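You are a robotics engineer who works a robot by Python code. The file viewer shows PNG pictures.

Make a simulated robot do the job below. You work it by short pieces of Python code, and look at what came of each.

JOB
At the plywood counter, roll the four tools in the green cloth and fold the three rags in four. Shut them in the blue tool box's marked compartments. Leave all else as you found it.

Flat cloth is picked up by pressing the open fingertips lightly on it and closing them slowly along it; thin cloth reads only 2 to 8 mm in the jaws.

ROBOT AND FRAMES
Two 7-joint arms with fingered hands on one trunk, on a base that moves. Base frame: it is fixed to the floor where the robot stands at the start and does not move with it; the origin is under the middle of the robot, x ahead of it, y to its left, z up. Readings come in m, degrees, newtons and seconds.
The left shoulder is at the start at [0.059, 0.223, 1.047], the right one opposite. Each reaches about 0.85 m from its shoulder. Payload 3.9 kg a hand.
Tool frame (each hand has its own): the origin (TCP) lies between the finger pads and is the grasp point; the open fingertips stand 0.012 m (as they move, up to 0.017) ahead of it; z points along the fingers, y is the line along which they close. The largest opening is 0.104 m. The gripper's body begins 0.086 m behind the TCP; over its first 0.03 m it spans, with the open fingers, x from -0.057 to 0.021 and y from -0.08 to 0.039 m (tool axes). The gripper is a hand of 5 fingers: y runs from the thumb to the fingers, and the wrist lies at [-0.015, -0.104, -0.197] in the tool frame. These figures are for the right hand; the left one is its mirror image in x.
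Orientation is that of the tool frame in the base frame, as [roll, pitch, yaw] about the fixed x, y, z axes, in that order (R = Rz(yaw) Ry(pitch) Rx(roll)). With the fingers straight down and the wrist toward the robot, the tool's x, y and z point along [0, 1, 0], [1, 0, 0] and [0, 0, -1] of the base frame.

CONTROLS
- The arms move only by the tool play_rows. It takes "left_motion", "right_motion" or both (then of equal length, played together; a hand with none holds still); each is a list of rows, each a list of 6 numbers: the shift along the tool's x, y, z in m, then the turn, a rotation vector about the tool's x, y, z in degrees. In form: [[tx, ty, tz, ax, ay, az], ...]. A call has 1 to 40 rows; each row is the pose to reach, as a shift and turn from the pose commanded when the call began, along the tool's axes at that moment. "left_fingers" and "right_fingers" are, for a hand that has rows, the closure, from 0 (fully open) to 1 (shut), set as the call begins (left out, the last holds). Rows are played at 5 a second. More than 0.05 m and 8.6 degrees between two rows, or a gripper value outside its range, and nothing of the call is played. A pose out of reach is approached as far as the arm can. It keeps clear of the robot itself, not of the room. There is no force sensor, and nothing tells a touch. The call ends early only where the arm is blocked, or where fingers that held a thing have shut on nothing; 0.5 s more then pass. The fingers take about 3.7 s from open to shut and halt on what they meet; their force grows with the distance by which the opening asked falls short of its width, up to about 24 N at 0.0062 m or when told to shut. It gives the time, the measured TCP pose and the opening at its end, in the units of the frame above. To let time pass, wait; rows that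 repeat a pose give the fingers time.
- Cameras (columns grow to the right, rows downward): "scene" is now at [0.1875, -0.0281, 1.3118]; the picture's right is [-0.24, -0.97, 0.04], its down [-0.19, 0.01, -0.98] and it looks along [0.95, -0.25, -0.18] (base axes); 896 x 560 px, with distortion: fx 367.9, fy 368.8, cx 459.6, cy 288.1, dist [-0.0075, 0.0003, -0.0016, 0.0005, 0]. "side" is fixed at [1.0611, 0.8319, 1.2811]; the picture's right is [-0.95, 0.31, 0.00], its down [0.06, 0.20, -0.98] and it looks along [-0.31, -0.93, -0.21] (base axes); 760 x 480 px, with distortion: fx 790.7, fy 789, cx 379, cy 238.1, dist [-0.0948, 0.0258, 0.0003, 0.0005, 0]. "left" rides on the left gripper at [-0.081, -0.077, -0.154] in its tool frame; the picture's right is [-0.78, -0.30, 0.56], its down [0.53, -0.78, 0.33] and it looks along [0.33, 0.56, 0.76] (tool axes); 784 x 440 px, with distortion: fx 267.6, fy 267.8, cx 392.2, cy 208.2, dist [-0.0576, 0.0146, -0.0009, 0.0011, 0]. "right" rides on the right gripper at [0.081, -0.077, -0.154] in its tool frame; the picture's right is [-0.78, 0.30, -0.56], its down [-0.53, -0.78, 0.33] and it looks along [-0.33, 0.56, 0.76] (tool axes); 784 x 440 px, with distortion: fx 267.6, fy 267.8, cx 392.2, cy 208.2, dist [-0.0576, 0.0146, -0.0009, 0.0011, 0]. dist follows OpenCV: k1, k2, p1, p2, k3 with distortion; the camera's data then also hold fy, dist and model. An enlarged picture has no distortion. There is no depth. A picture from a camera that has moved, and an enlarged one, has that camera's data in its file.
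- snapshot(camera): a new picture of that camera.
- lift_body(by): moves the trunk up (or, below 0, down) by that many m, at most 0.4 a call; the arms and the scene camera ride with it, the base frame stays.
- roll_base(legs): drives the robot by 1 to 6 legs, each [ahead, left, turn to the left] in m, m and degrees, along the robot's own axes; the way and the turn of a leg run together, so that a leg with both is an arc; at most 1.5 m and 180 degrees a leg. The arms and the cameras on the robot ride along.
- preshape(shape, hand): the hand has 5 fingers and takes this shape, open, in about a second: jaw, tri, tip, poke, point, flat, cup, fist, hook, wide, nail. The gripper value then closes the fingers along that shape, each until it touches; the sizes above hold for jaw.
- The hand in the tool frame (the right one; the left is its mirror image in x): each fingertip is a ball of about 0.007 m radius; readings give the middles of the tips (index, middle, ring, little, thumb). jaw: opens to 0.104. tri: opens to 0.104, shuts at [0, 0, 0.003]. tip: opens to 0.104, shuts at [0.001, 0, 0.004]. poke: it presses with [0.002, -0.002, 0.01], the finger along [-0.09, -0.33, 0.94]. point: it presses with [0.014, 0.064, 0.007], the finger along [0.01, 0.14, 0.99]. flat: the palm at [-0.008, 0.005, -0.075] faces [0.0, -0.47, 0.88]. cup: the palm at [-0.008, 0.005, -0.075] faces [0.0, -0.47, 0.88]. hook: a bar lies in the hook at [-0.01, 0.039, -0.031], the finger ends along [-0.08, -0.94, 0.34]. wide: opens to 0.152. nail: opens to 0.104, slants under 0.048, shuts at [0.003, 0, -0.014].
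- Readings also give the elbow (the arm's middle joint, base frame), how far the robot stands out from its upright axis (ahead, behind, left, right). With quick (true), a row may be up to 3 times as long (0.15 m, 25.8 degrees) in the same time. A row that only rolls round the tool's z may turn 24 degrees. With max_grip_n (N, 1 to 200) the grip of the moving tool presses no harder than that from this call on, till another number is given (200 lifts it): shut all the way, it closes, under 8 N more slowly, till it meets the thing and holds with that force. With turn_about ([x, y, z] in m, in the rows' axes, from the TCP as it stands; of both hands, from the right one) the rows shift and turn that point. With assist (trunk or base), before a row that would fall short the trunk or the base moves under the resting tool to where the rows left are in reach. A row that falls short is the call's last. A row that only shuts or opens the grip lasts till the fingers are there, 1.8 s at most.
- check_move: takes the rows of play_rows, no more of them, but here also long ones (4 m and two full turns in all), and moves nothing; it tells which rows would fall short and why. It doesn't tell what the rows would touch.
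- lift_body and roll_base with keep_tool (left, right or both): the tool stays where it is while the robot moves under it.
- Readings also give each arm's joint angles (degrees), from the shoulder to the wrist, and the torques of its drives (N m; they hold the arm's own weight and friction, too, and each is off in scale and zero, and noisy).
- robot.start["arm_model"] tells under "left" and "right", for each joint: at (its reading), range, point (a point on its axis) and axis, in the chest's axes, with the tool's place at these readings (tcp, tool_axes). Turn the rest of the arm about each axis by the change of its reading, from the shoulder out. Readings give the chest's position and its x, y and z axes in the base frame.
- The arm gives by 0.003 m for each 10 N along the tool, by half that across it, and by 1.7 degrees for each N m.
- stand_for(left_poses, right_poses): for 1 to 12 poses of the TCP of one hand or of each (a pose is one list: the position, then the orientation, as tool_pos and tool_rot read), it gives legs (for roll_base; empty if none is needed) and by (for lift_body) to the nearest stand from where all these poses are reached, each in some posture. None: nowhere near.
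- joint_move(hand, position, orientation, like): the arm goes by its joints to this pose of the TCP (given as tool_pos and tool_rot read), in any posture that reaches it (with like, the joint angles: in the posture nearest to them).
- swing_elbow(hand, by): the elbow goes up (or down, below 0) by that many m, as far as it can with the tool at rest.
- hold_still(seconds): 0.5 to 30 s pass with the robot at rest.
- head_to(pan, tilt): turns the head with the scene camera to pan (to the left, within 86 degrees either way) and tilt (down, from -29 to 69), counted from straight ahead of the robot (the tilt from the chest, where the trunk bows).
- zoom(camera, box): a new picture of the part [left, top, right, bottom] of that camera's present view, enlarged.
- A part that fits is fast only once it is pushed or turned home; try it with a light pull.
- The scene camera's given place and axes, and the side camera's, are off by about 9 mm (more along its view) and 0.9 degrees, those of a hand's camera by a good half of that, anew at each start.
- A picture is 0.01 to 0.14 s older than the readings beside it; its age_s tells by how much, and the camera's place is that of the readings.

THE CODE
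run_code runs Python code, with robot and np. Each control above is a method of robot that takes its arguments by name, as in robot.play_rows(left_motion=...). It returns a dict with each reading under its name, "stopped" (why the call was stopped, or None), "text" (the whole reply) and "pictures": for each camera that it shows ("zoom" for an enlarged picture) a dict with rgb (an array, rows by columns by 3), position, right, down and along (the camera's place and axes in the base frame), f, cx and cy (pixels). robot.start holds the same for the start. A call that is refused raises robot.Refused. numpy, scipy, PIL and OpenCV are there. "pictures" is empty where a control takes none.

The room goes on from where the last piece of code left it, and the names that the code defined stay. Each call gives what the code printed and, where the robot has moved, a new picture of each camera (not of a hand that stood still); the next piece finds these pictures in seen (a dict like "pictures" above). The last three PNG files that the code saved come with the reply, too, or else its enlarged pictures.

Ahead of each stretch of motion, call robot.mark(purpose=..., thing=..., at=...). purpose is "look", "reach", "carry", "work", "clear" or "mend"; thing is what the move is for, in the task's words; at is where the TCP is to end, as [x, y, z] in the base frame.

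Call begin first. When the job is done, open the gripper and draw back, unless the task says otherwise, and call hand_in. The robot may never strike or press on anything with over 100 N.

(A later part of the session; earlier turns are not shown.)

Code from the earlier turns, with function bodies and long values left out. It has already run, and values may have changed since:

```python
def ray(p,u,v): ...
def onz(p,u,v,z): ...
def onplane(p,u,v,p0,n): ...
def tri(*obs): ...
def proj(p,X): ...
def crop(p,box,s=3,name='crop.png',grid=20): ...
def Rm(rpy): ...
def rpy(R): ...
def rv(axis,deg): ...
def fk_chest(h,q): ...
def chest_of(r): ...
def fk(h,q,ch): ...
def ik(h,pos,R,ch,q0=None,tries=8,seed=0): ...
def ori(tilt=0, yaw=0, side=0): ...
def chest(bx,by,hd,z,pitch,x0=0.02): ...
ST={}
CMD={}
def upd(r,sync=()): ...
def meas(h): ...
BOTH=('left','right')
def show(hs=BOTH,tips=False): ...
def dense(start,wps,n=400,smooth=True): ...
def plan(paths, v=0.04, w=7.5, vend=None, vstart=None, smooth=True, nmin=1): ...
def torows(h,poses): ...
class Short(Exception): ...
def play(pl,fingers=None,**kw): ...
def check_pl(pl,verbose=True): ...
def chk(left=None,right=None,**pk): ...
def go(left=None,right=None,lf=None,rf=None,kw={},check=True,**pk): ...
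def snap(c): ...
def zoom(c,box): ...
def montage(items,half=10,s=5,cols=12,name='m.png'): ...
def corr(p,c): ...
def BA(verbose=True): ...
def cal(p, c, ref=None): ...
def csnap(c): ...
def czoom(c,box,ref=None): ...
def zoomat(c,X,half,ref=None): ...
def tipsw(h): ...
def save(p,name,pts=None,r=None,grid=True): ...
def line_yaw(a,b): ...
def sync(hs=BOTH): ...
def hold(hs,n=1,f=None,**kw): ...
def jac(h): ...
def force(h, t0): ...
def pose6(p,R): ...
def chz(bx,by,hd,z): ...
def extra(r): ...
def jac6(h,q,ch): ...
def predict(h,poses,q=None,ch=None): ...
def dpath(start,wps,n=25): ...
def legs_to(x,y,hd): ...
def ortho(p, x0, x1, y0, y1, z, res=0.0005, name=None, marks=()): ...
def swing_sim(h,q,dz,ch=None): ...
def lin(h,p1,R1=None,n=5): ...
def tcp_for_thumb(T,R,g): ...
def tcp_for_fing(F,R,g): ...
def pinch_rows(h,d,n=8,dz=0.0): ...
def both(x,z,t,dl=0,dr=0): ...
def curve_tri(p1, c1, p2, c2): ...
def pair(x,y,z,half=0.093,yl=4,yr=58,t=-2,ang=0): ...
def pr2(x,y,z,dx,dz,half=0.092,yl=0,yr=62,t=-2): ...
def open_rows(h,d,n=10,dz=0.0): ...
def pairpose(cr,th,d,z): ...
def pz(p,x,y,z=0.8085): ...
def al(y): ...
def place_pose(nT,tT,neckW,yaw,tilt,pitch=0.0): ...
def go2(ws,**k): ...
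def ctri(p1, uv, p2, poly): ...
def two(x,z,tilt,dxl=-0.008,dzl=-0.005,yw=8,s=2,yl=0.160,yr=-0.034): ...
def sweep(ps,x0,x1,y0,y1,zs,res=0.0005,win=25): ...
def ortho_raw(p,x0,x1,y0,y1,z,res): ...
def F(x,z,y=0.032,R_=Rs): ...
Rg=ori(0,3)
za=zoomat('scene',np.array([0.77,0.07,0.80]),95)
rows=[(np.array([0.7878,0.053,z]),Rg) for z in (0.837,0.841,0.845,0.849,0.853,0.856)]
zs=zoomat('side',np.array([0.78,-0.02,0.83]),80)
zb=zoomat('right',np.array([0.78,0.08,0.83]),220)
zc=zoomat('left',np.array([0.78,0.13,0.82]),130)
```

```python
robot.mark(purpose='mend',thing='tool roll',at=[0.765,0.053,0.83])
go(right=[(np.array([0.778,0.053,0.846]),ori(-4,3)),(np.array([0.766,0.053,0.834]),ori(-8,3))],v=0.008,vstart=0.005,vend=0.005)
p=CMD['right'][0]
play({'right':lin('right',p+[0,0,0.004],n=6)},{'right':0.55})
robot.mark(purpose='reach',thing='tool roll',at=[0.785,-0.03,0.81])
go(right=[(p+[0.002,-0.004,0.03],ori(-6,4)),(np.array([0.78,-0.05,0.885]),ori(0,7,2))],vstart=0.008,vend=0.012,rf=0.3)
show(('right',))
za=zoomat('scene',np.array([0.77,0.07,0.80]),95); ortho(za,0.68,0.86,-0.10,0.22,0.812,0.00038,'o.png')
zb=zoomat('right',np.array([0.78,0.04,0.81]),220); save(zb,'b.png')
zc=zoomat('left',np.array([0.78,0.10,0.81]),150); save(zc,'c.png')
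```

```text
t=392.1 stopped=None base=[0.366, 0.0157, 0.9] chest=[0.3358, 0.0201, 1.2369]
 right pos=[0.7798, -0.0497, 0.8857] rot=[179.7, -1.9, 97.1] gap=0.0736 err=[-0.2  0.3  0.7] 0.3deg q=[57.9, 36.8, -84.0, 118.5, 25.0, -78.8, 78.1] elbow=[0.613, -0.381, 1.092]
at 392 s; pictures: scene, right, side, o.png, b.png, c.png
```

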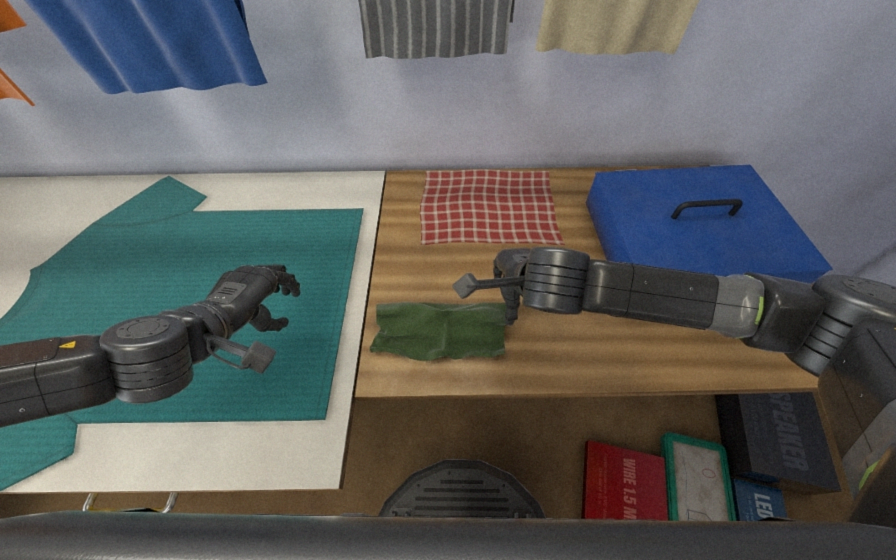

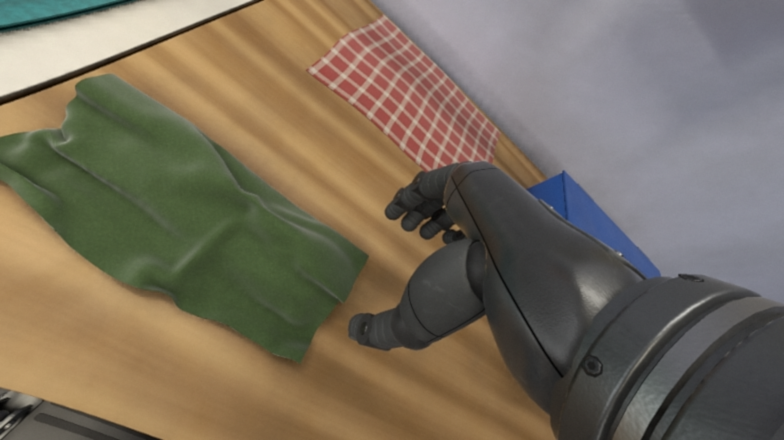

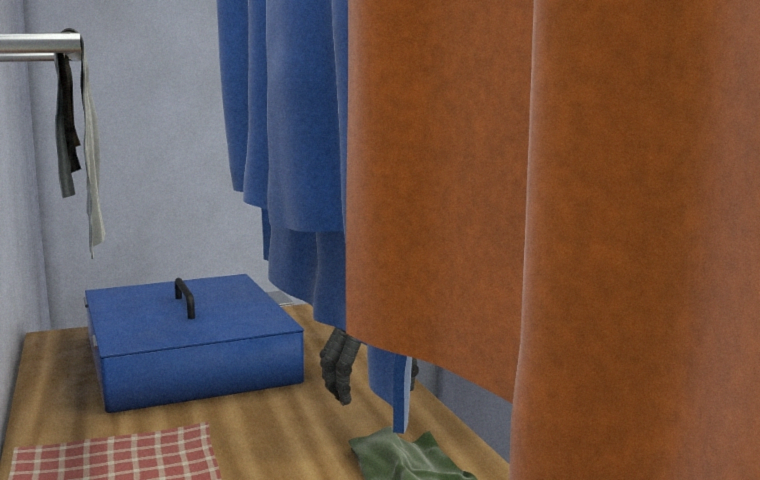

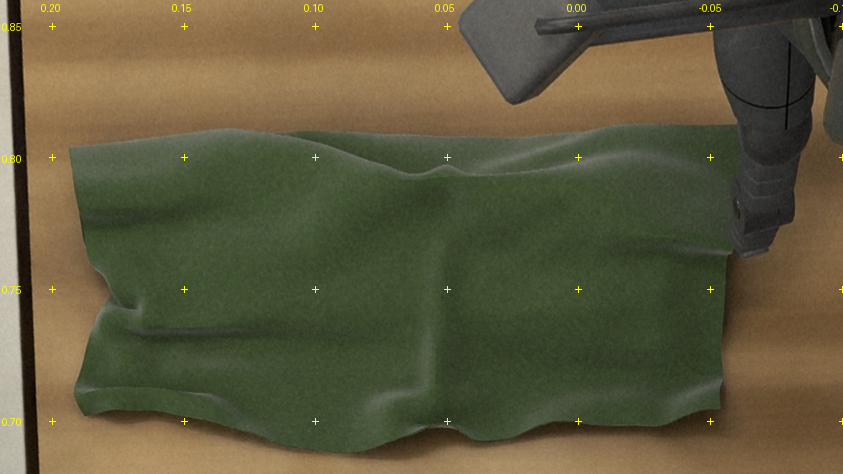

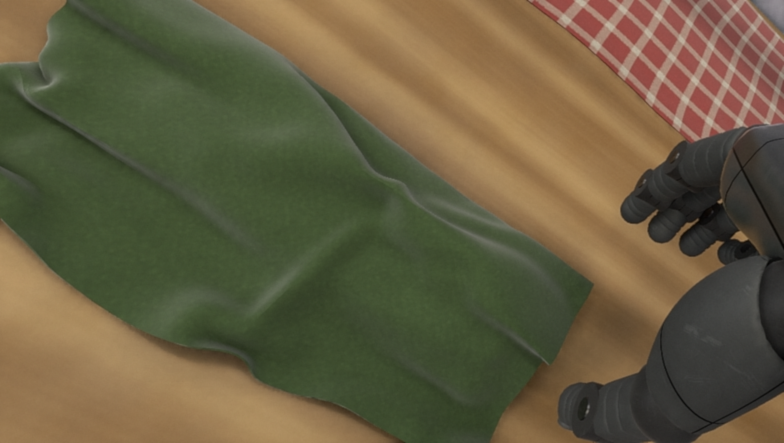

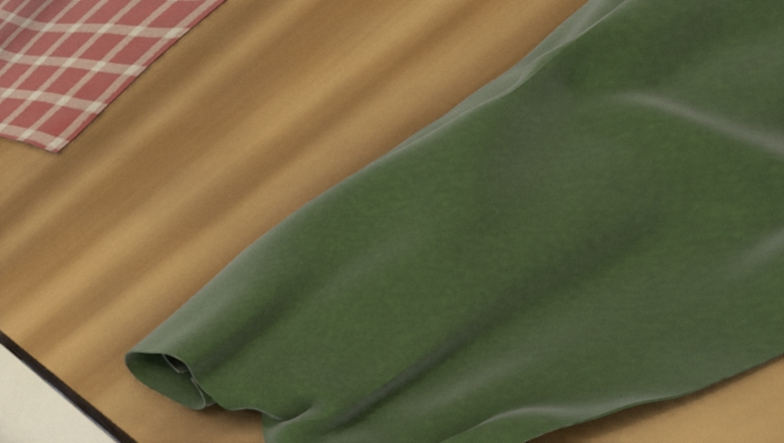

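```python
gR=np.array([0.7815,-0.037,0.8105]); gL=np.array([0.7835,0.171,0.8105]); RR=ori(0,5,1); RL=ori(0,-4,-1)
robot.mark(purpose='reach',thing='tool roll',at=list(gR))
go(left=[(np.array([0.765,0.215,0.885]),ori(-6,-6,-1)),(gL+[0,0.002,0.04],RL),(gL+[0,0,0.004],RL)],right=[(gR+[0,-0.006,0.06],ori(0,6,1)),(gR+[0,-0.001,0.035],RR),(gR+[0,0,0.004],RR)],lf=0.41,rf=0.30,vend=0.005)
show(tips=True)
zb=zoomat('right',np.array([0.78,-0.02,0.81]),170); save(zb,'b.png')
zc=zoomat('left',np.array([0.78,0.16,0.81]),170); save(zc,'c.png')
```

```text
t=394.9 stopped=None base=[0.366, 0.0157, 0.9] chest=[0.3369, 0.0198, 1.2375]
 left pos=[0.7827, 0.1708, 0.8139] rot=[179.8, 0.9, 86.1] gap=0.0599 err=[-0.8 -0.2 -0.6] 0.2deg q=[74.1, 42.2, -115.5, 112.7, 19.4, -59.4, 97.3] elbow=[0.612, 0.453, 1.158]
   tips=[[0.8207, 0.1619, 0.8103], [0.8211, 0.179, 0.8107], [0.8222, 0.1966, 0.8137], [0.8269, 0.2102, 0.8251], [0.7449, 0.173, 0.811]] tq=[18.55, 1.65, 5.01, 1.42, -0.52, 0.05, 0.01]
 right pos=[0.7811, -0.0368, 0.8152] rot=[180.0, -0.9, 95.2] gap=0.0736 err=[-0.4  0.2  0.7] 0.2deg q=[51.2, 31.8, -87.1, 109.0, 16.1, -74.9, 81.1] elbow=[0.605, -0.356, 1.056]
   tips=[[0.8235, -0.0275, 0.8112], [0.825, -0.0433, 0.8105], [0.8277, -0.0605, 0.8147], [0.8266, -0.0757, 0.8267], [0.736, -0.0408, 0.8122]] tq=[16.49, 0.47, 4.56, 1.83, -0.83, 0.33, 0.03]
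at 395 s; pictures: scene, right, left, side, b.png, c.png
```

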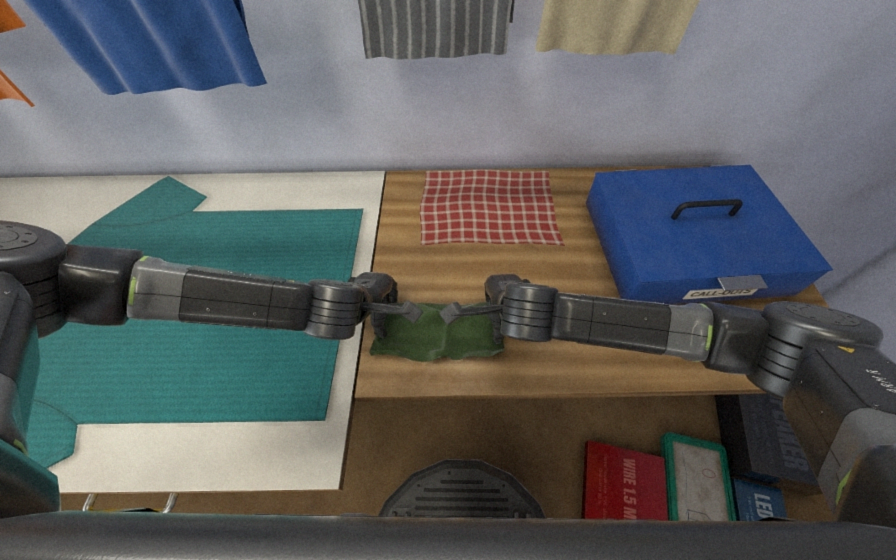

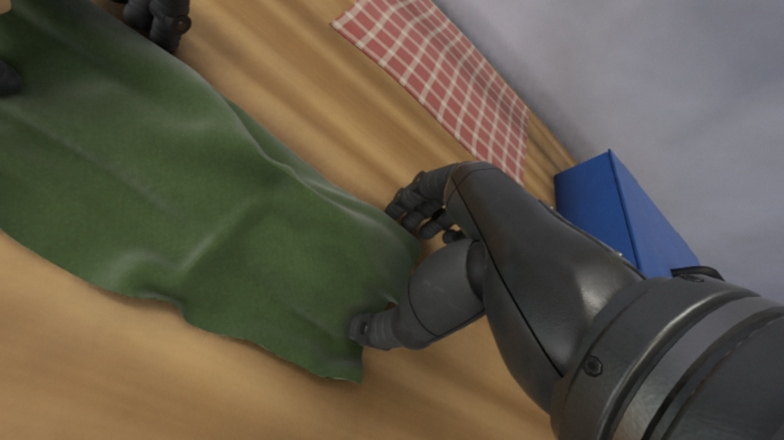

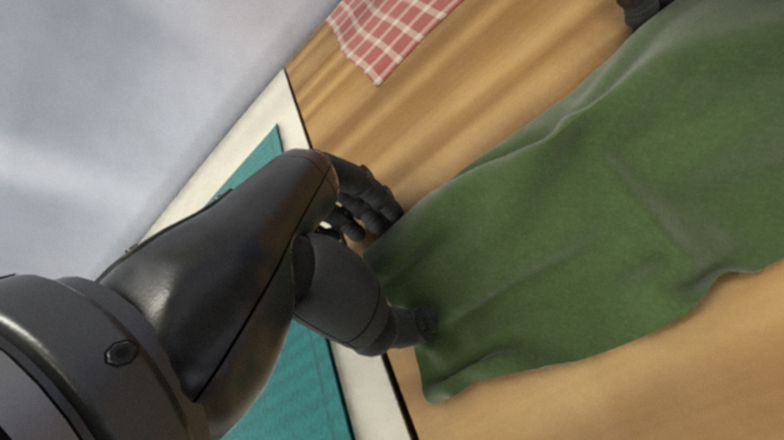

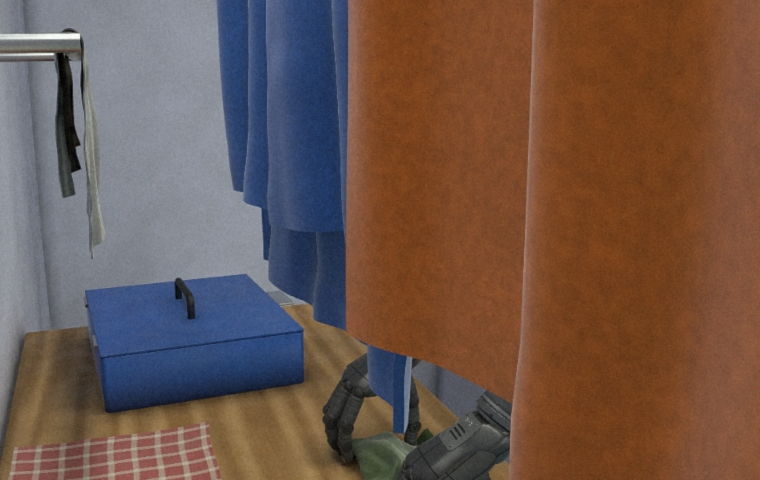

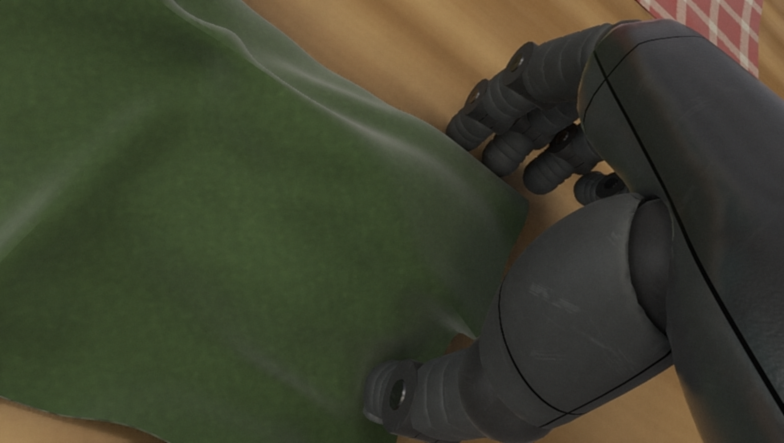

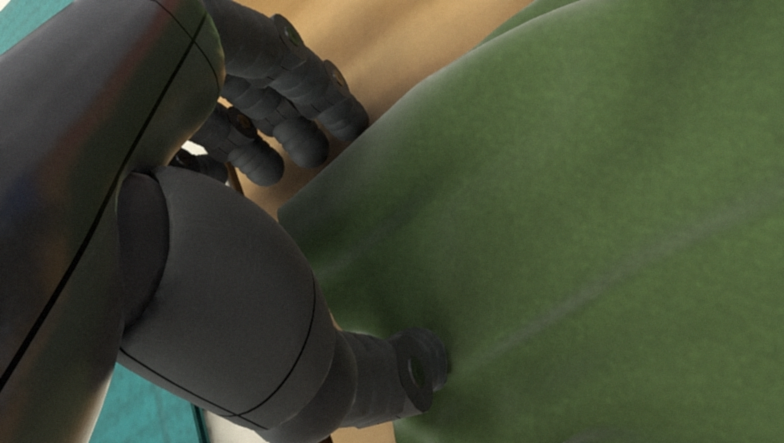

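```python
play({'right':lin('right',gR,n=2),'left':lin('left',gL,n=2)})
robot.mark(purpose='work',thing='tool roll',at=[0.782,-0.03,0.88])
qR=gR+[0,0.006,0]; qL=gL+[0,-0.005,0]
play({'right':lin('right',qR,n=13)+[(qR,RR)]*2,'left':lin('left',qL,n=13)+[(qL,RL)]*2},{h:1.0 for h in BOTH},max_grip_n=18)
show(tips=True)
try: go(right=[(qR+[0,0.003,0.028],ori(0,6,2))],left=[(qL+[0,-0.003,0.028],ori(0,-5,-2))],v=0.006,vstart=0.003,vend=0.005)
except Short as e: print(e)
show()
zb=zoomat('right',np.array([0.78,0.06,0.82]),220); save(zb,'b.png')
zs=zoomat('side',np.array([0.78,-0.02,0.83]),80); save(zs,'a.png')
```

```text
t=402.0 stopped=None base=[0.366, 0.0157, 0.9] chest=[0.336, 0.0197, 1.2367]
 left pos=[0.7834, 0.1666, 0.8132] rot=[179.7, 0.9, 86.1] gap=0.0 err=[-0.1  0.6  2.7] 0.3deg q=[73.8, 41.5, -115.0, 112.3, 19.6, -59.9, 97.2] elbow=[0.614, 0.449, 1.155]
   tips=[[0.7875, 0.1604, 0.8091], [0.786, 0.1757, 0.8091], [0.7849, 0.1945, 0.8123], [0.7887, 0.2101, 0.8262], [0.7724, 0.168, 0.8095]] tq=[14.29, 0.46, 3.9, 1.4, -0.27, 0.23, 0.09]
 right pos=[0.7812, -0.0319, 0.8126] rot=[179.9, -0.8, 95.2] gap=0.0 err=[-0.3 -0.9  2.1] 0.3deg q=[51.8, 30.8, -88.1, 108.2, 16.0, -74.9, 81.9] elbow=[0.609, -0.351, 1.056]
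   tips=[[0.7838, -0.0254, 0.8088], [0.7845, -0.0437, 0.8081], [0.783, -0.0585, 0.8122], [0.8169, -0.0714, 0.8231], [0.7698, -0.0331, 0.8095]] tq=[14.88, 0.29, 3.64, 1.74, -0.25, 0.34, 0.1]
t=403.8 stopped=None base=[0.366, 0.0157, 0.9] chest=[0.3371, 0.0196, 1.2367]
 left pos=[0.7829, 0.1632, 0.8385] rot=[179.9, 2.0, 84.9] gap=0.0 err=[-0.6  0.2  0. ] 0.1deg q=[76.4, 43.4, -113.7, 115.7, 22.8, -59.9, 94.7] elbow=[0.611, 0.458, 1.169]
 right pos=[0.7814, -0.0283, 0.8387] rot=[-179.9, -2.1, 96.1] gap=0.0 err=[-0.1 -0.3  0.2] 0.2deg q=[53.4, 31.8, -86.0, 111.5, 19.1, -76.5, 80.4] elbow=[0.612, -0.356, 1.064]
at 404 s; pictures: scene, right, left, side, b.png, a.png
```

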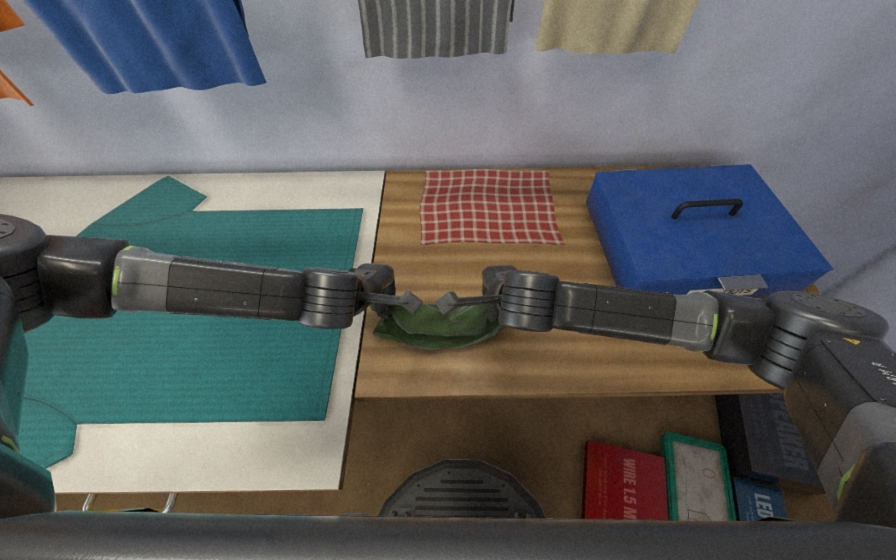

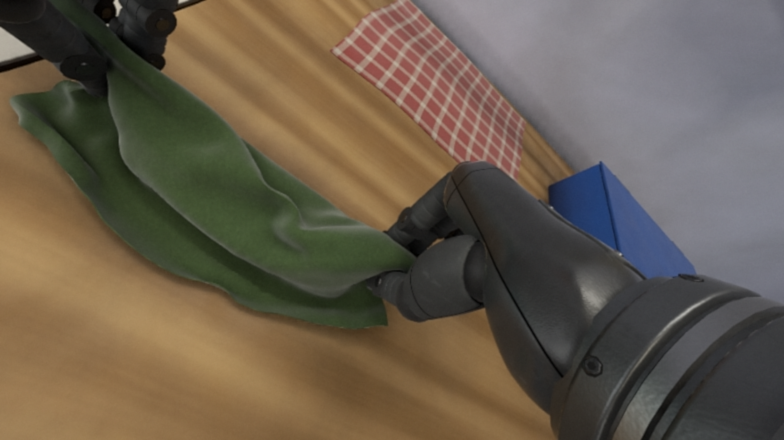

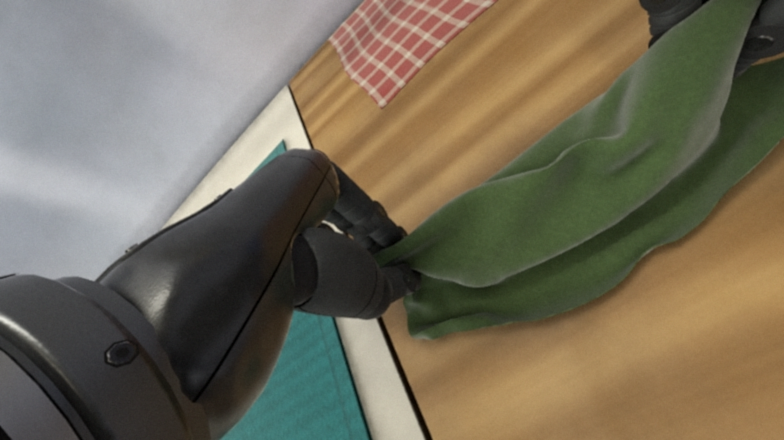

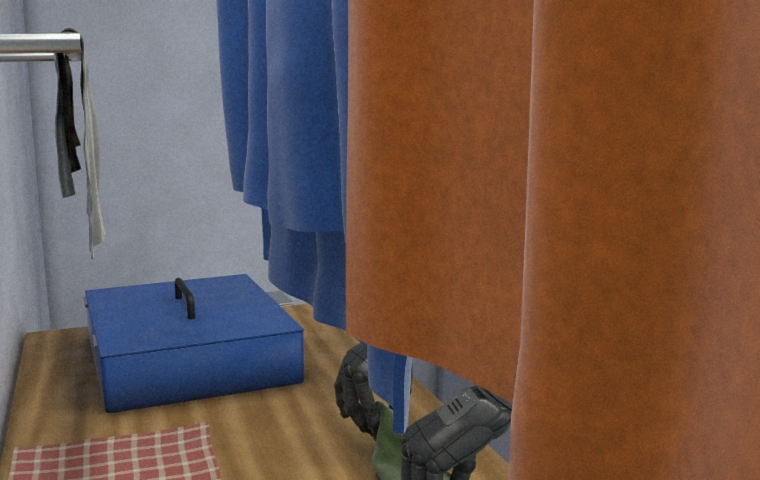

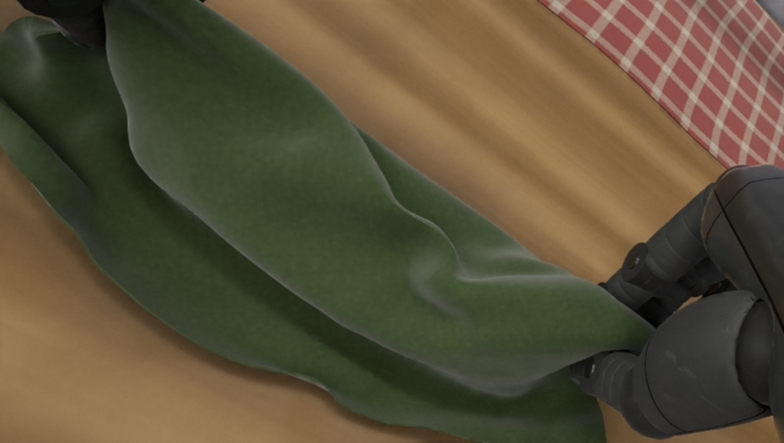

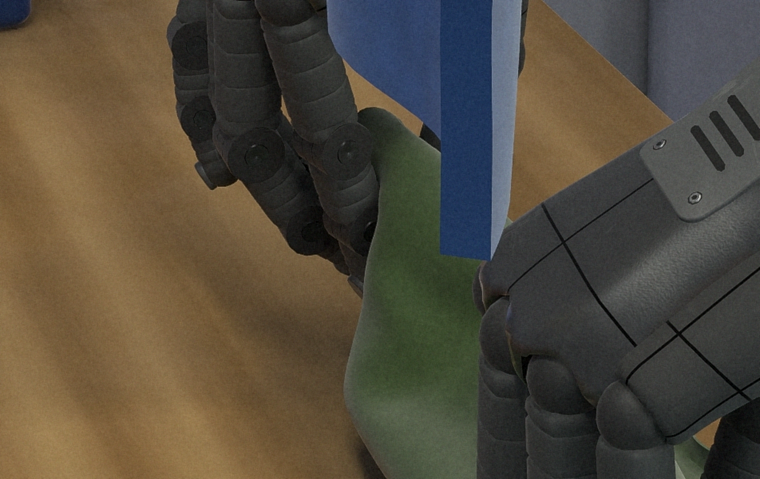

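```python
def two(x,z,tilt,yl=0.161,yr=-0.026,yw=7,s=2):
    return (np.array([x+0.001,yl,z]),ori(tilt,-yw,-s)),(np.array([x,yr,z]),ori(tilt,yw,s))
try: go2([two(0.783,0.862,-8,yl=0.162,yr=-0.027),two(0.783,0.888,-22)],v=0.009,vstart=0.004,vend=0.005)
except Short as e: print(e)
show()
zb=zoomat('right',np.array([0.78,0.06,0.86]),240); save(zb,'b.png')
zs=zoomat('side',np.array([0.78,0.0,0.86]),100); save(zs,'a.png')
```

```text
t=405.9 stopped=None base=[0.366, 0.0157, 0.9] chest=[0.3368, 0.0198, 1.2365]
 left pos=[0.7829, 0.1613, 0.8879] rot=[157.9, 1.7, 82.4] gap=0.0 err=[-1.1  0.3 -0.1] 0.2deg q=[70.4, 48.7, -113.6, 126.5, -9.4, -69.7, 104.8] elbow=[0.583, 0.479, 1.151]
 right pos=[0.7822, -0.0253, 0.8887] rot=[157.9, -1.9, 97.8] gap=0.0 err=[-0.8  0.7  0.7] 0.1deg q=[50.2, 34.6, -90.5, 122.2, -9.6, -80.7, 88.9] elbow=[0.595, -0.37, 1.055]
at 406 s; pictures: scene, right, left, side, b.png, a.png
```

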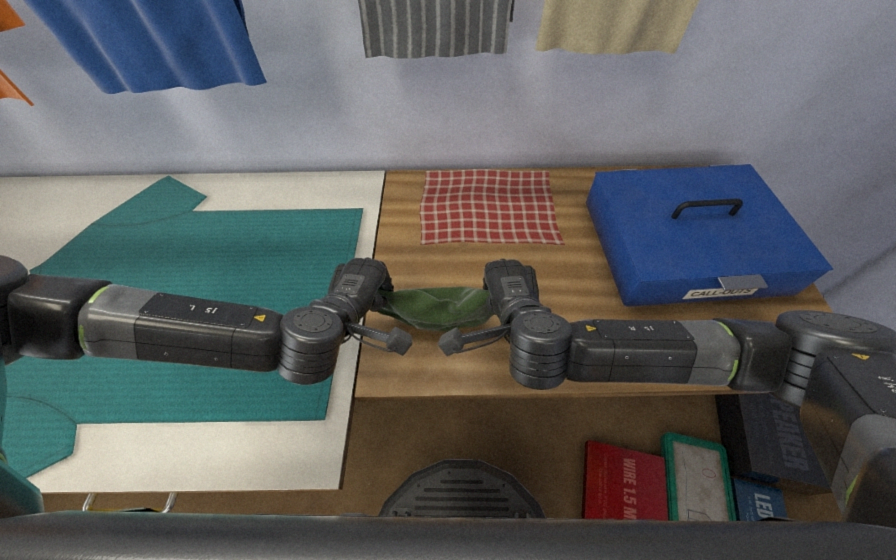

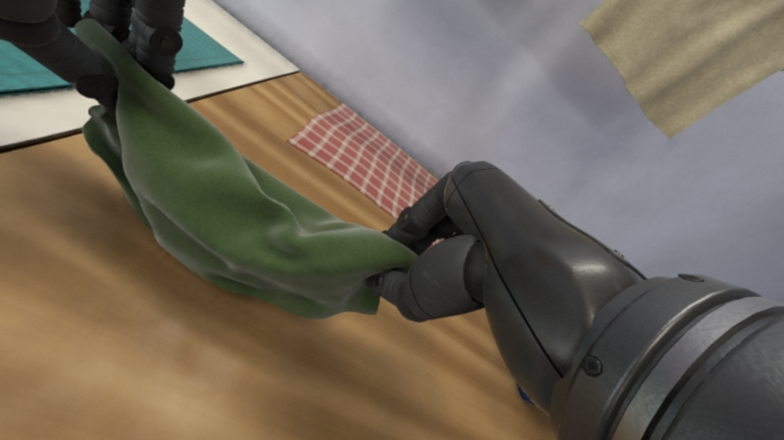

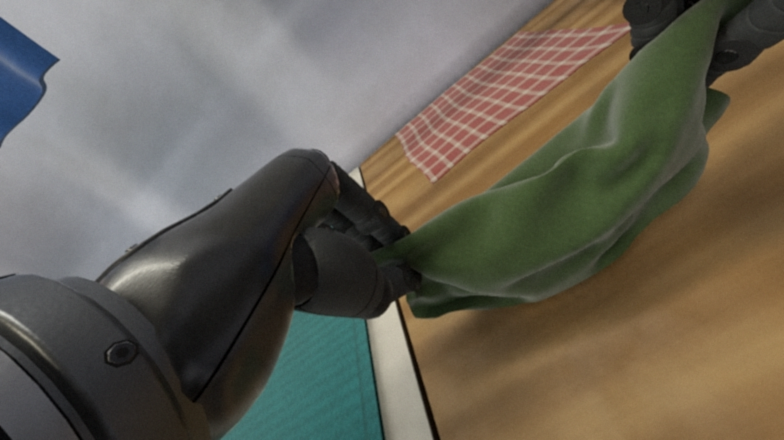

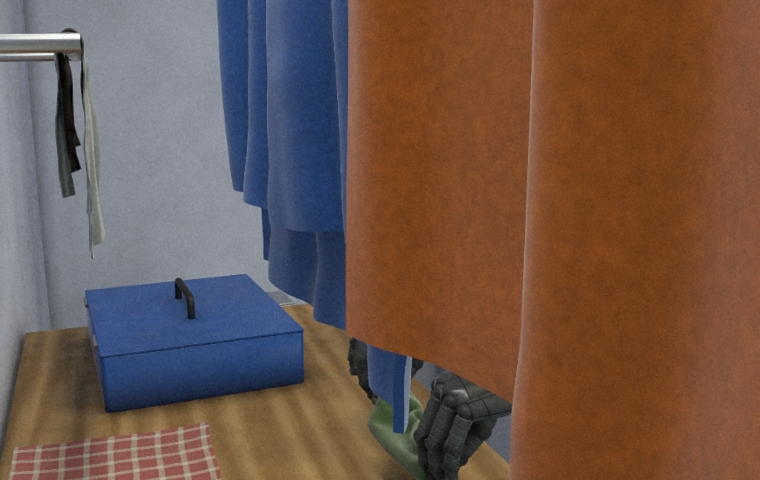

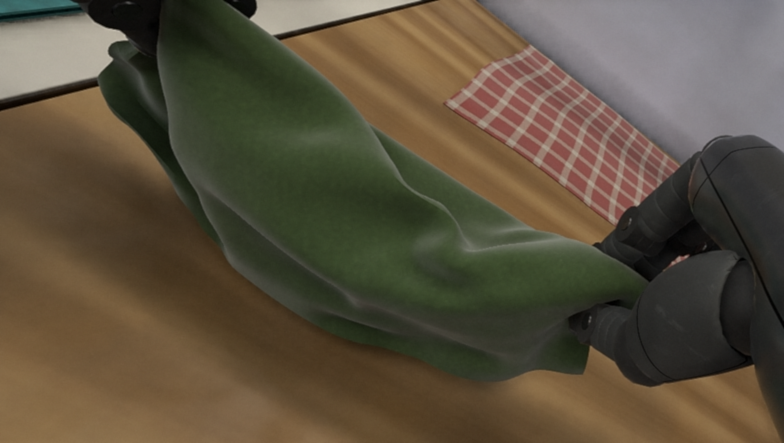

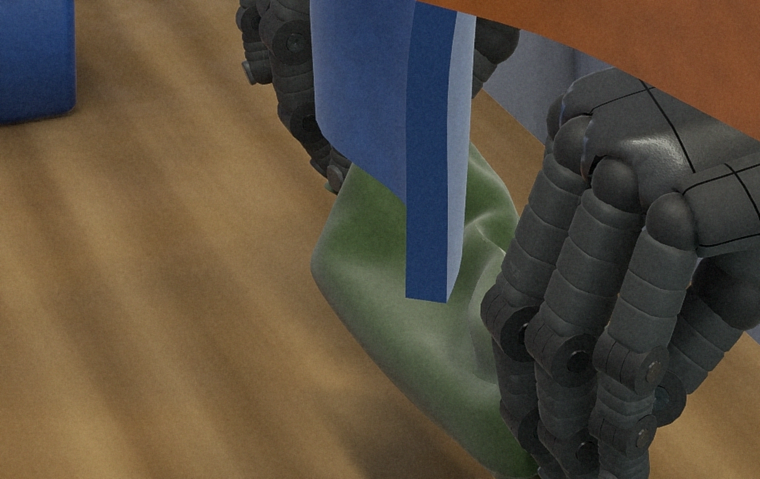

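```python
robot.mark(purpose='work',thing='tool roll',at=[0.70,-0.026,0.82])
try: go2([two(0.764,0.868,-25,yl=0.162,yr=-0.027),two(0.738,0.850,-22,yl=0.163,yr=-0.028)],v=0.009,vstart=0.005,vend=0.006)
except Short as e: print(e)
show()
zb=zoomat('right',np.array([0.74,0.06,0.83]),240); save(zb,'b.png')
zs=zoomat('side',np.array([0.75,0.0,0.83]),100); save(zs,'a.png')
```

```text
t=408.6 stopped=None base=[0.366, 0.0157, 0.9] chest=[0.3362, 0.0199, 1.2364]
 left pos=[0.7386, 0.1631, 0.8498] rot=[157.9, 1.6, 82.4] gap=0.0 err=[-0.4  0.1 -0.2] 0.3deg q=[62.9, 48.4, -117.1, 127.3, -19.6, -73.9, 108.6] elbow=[0.57, 0.479, 1.122]
 right pos=[0.7377, -0.0276, 0.851] rot=[158.0, -2.0, 97.7] gap=0.0 err=[-0.3  0.4  1. ] 0.2deg q=[44.1, 34.9, -95.4, 123.1, -18.8, -82.5, 93.0] elbow=[0.573, -0.372, 1.033]
at 409 s; pictures: scene, right, left, side, b.png, a.png
```

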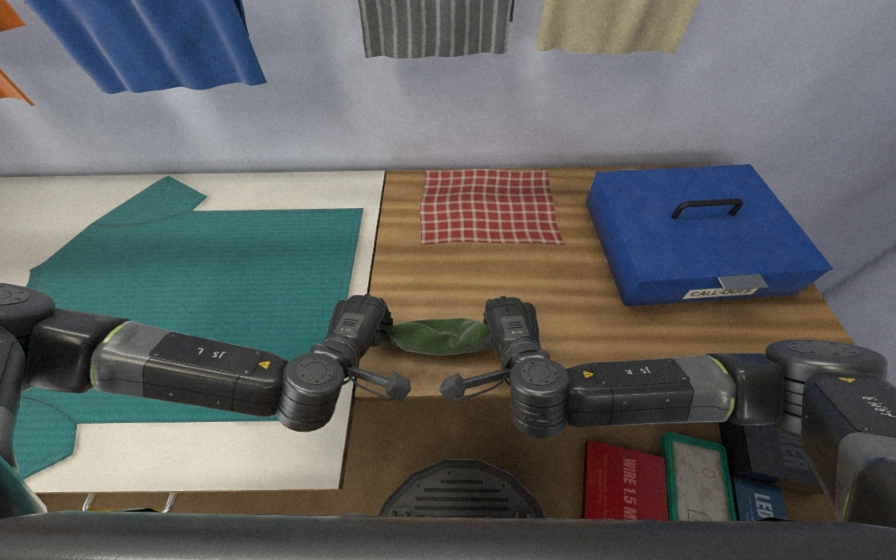

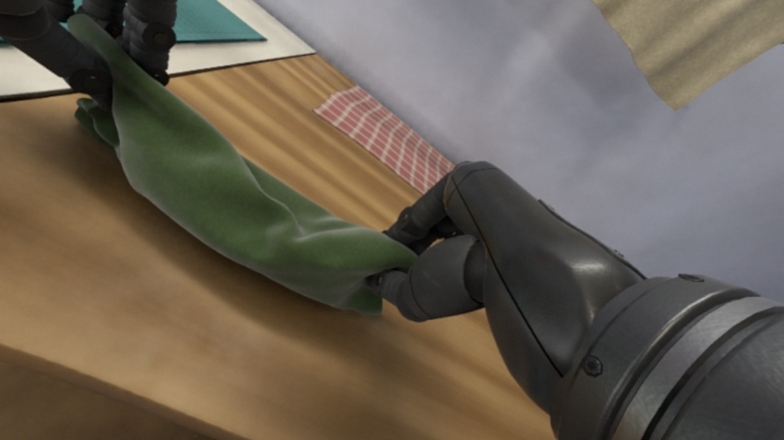

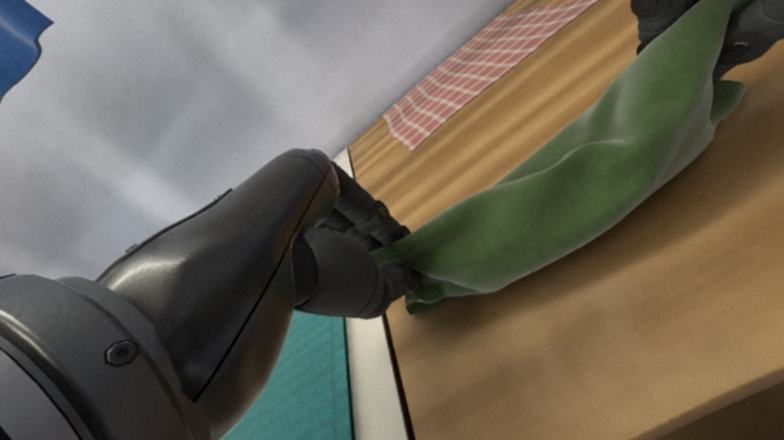

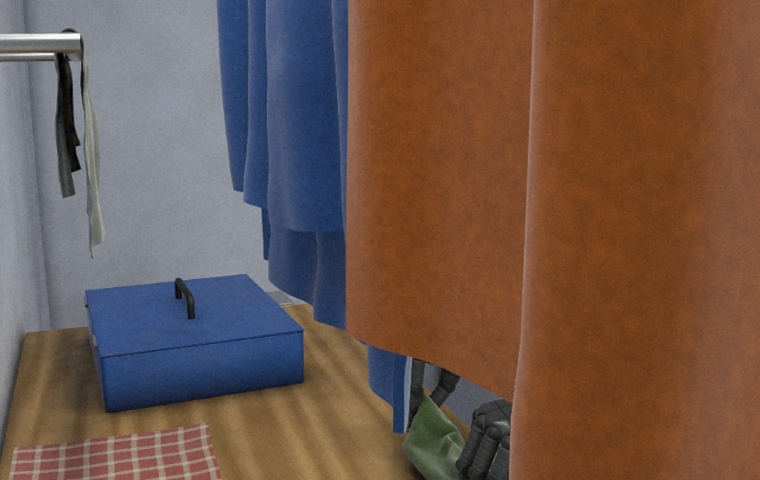

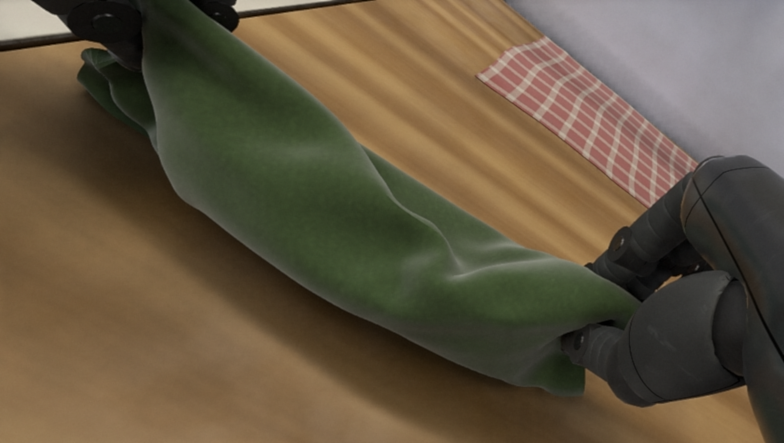

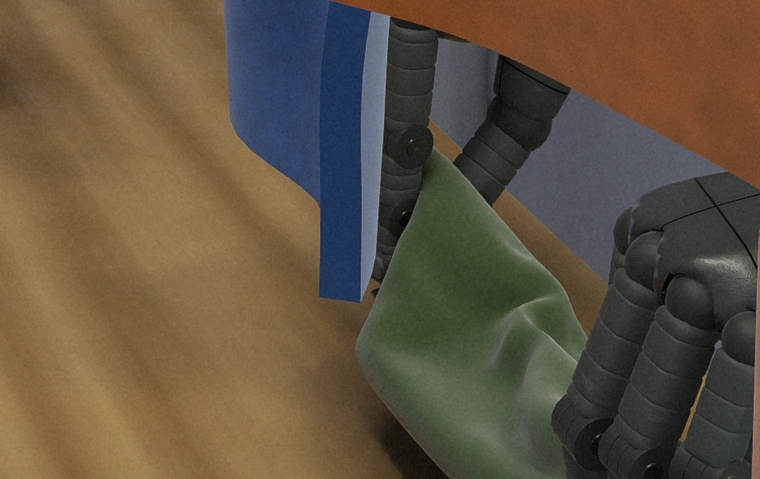

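```python
try: go2([two(0.718,0.838,-16,yl=0.164,yr=-0.029),two(0.701,0.827,-6,yl=0.165,yr=-0.030),two(0.697,0.8215,0,yl=0.166,yr=-0.031)],v=0.007,vstart=0.005,vend=0.004)
except Short as e: print(e)
show()
zb=zoomat('right',np.array([0.70,0.06,0.82]),240); save(zb,'b.png')
za=zoomat('scene',np.array([0.71,0.07,0.80]),95); save(za,'a.png')
```

```text
t=410.7 stopped=None base=[0.366, 0.0157, 0.9] chest=[0.3365, 0.0198, 1.2371]
 left pos=[0.6977, 0.1656, 0.821] rot=[179.8, 2.1, 83.2] gap=0.0 err=[-0.3 -0.4 -0.5] 0.3deg q=[69.6, 47.3, -117.6, 127.5, 9.4, -67.5, 101.3] elbow=[0.586, 0.474, 1.145]
 right pos=[0.6972, -0.031, 0.8223] rot=[-179.8, -2.1, 96.8] gap=0.0 err=[0.2 0.  0.8] 0.3deg q=[46.0, 34.1, -90.4, 122.9, 8.7, -83.4, 86.5] elbow=[0.582, -0.368, 1.04]
at 411 s; pictures: scene, right, left, side, b.png, a.png
```

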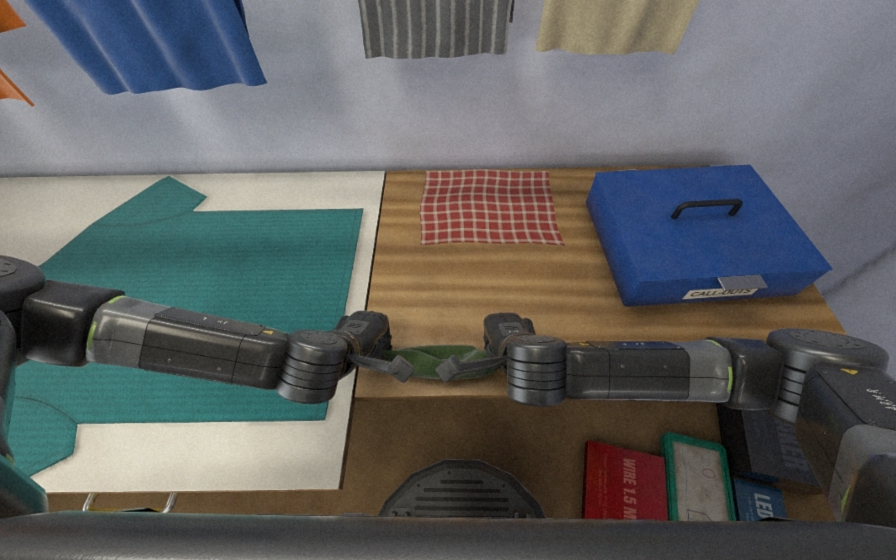

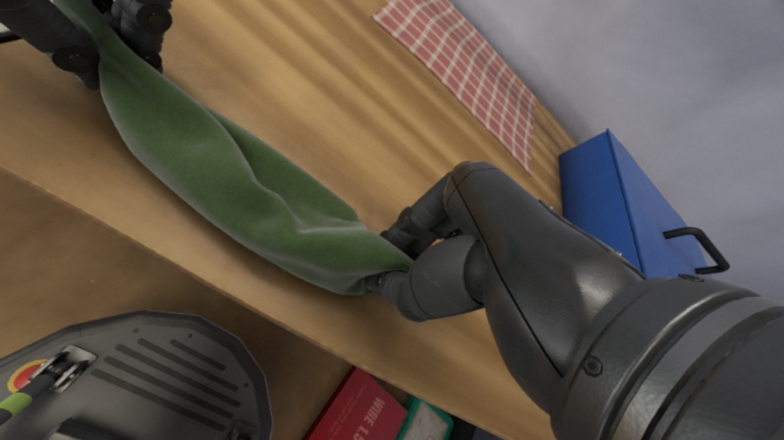

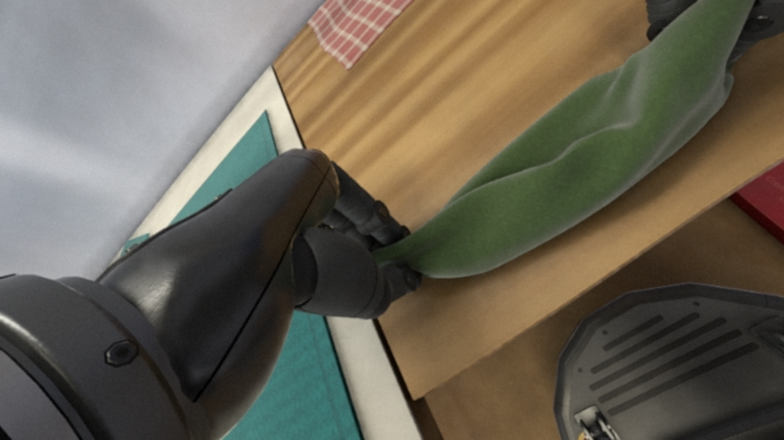

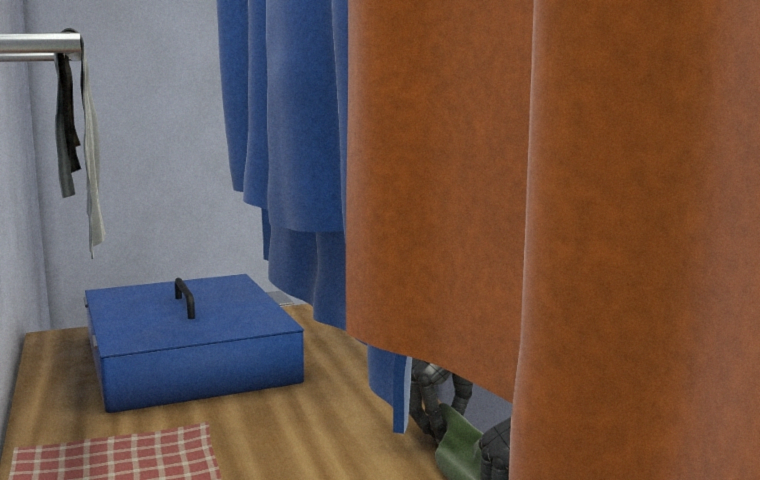

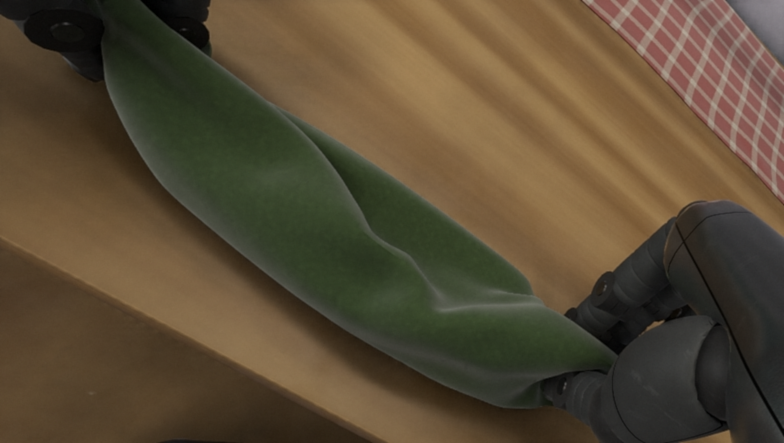

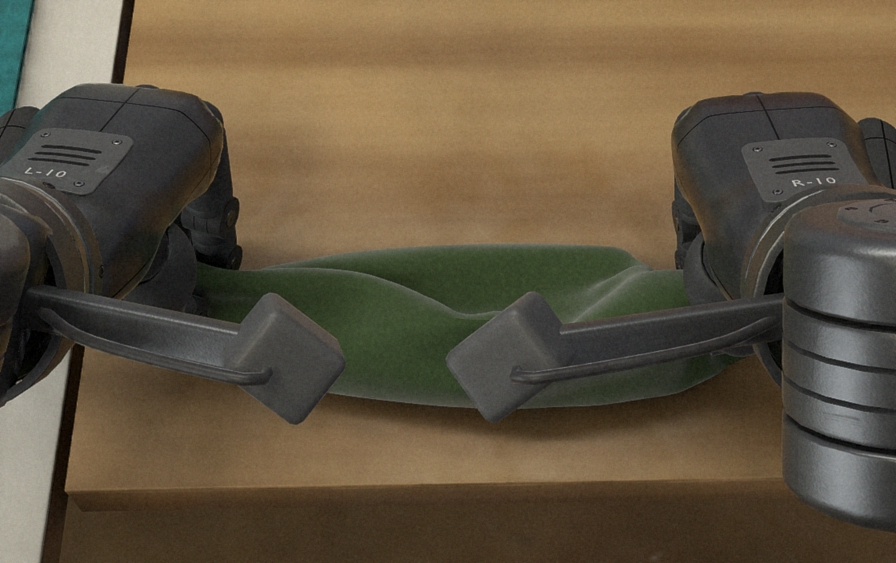

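```python
go2([two(0.703,0.8165,4,yl=0.167,yr=-0.032)],v=0.004,vstart=0.004,vend=0.004)
robot.mark(purpose='clear',thing='tool roll',at=[0.70,-0.05,0.89])
pl={h:lin(h,CMD[h][0]+[0,0,0.003],n=8) for h in BOTH}
play(pl,{h:0.5 for h in BOTH})
go(left=[(CMD['left'][0]+[0,0.006,0.03],ori(0,-7,-2)),(CMD['left'][0]+[0.004,0.03,0.075],ori(-8,-7,-2))],right=[(CMD['right'][0]+[0,-0.006,0.03],ori(0,7,2)),(CMD['right'][0]+[0.004,-0.03,0.075],ori(-8,7,2))],vstart=0.008,vend=0.012,v=0.02)
show()
zb=zoomat('right',np.array([0.70,0.06,0.82]),240); save(zb,'b.png')
za=zoomat('scene',np.array([0.71,0.07,0.80]),95); ortho(za,0.61,0.79,-0.10,0.22,0.815,0.00038,'o.png')
zs=zoomat('side',np.array([0.72,0.0,0.83]),100); save(zs,'a.png')
```

```text
t=417.1 stopped=None base=[0.366, 0.0157, 0.9] chest=[0.3361, 0.0199, 1.2367]
 left pos=[0.7067, 0.1978, 0.8933] rot=[172.1, 1.8, 82.8] gap=0.0518 err=[-1.3  0.8 -1.2] 0.2deg q=[75.7, 58.8, -116.3, 138.2, 6.5, -68.3, 97.3] elbow=[0.546, 0.516, 1.182]
 right pos=[0.7064, -0.0615, 0.8951] rot=[172.1, -2.0, 97.2] gap=0.0518 err=[-0.6  0.5  0.6] 0.1deg q=[50.0, 41.4, -88.1, 135.3, 6.3, -88.2, 85.8] elbow=[0.579, -0.402, 1.07]
at 417 s; pictures: scene, right, left, side, b.png, o.png, a.png
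```

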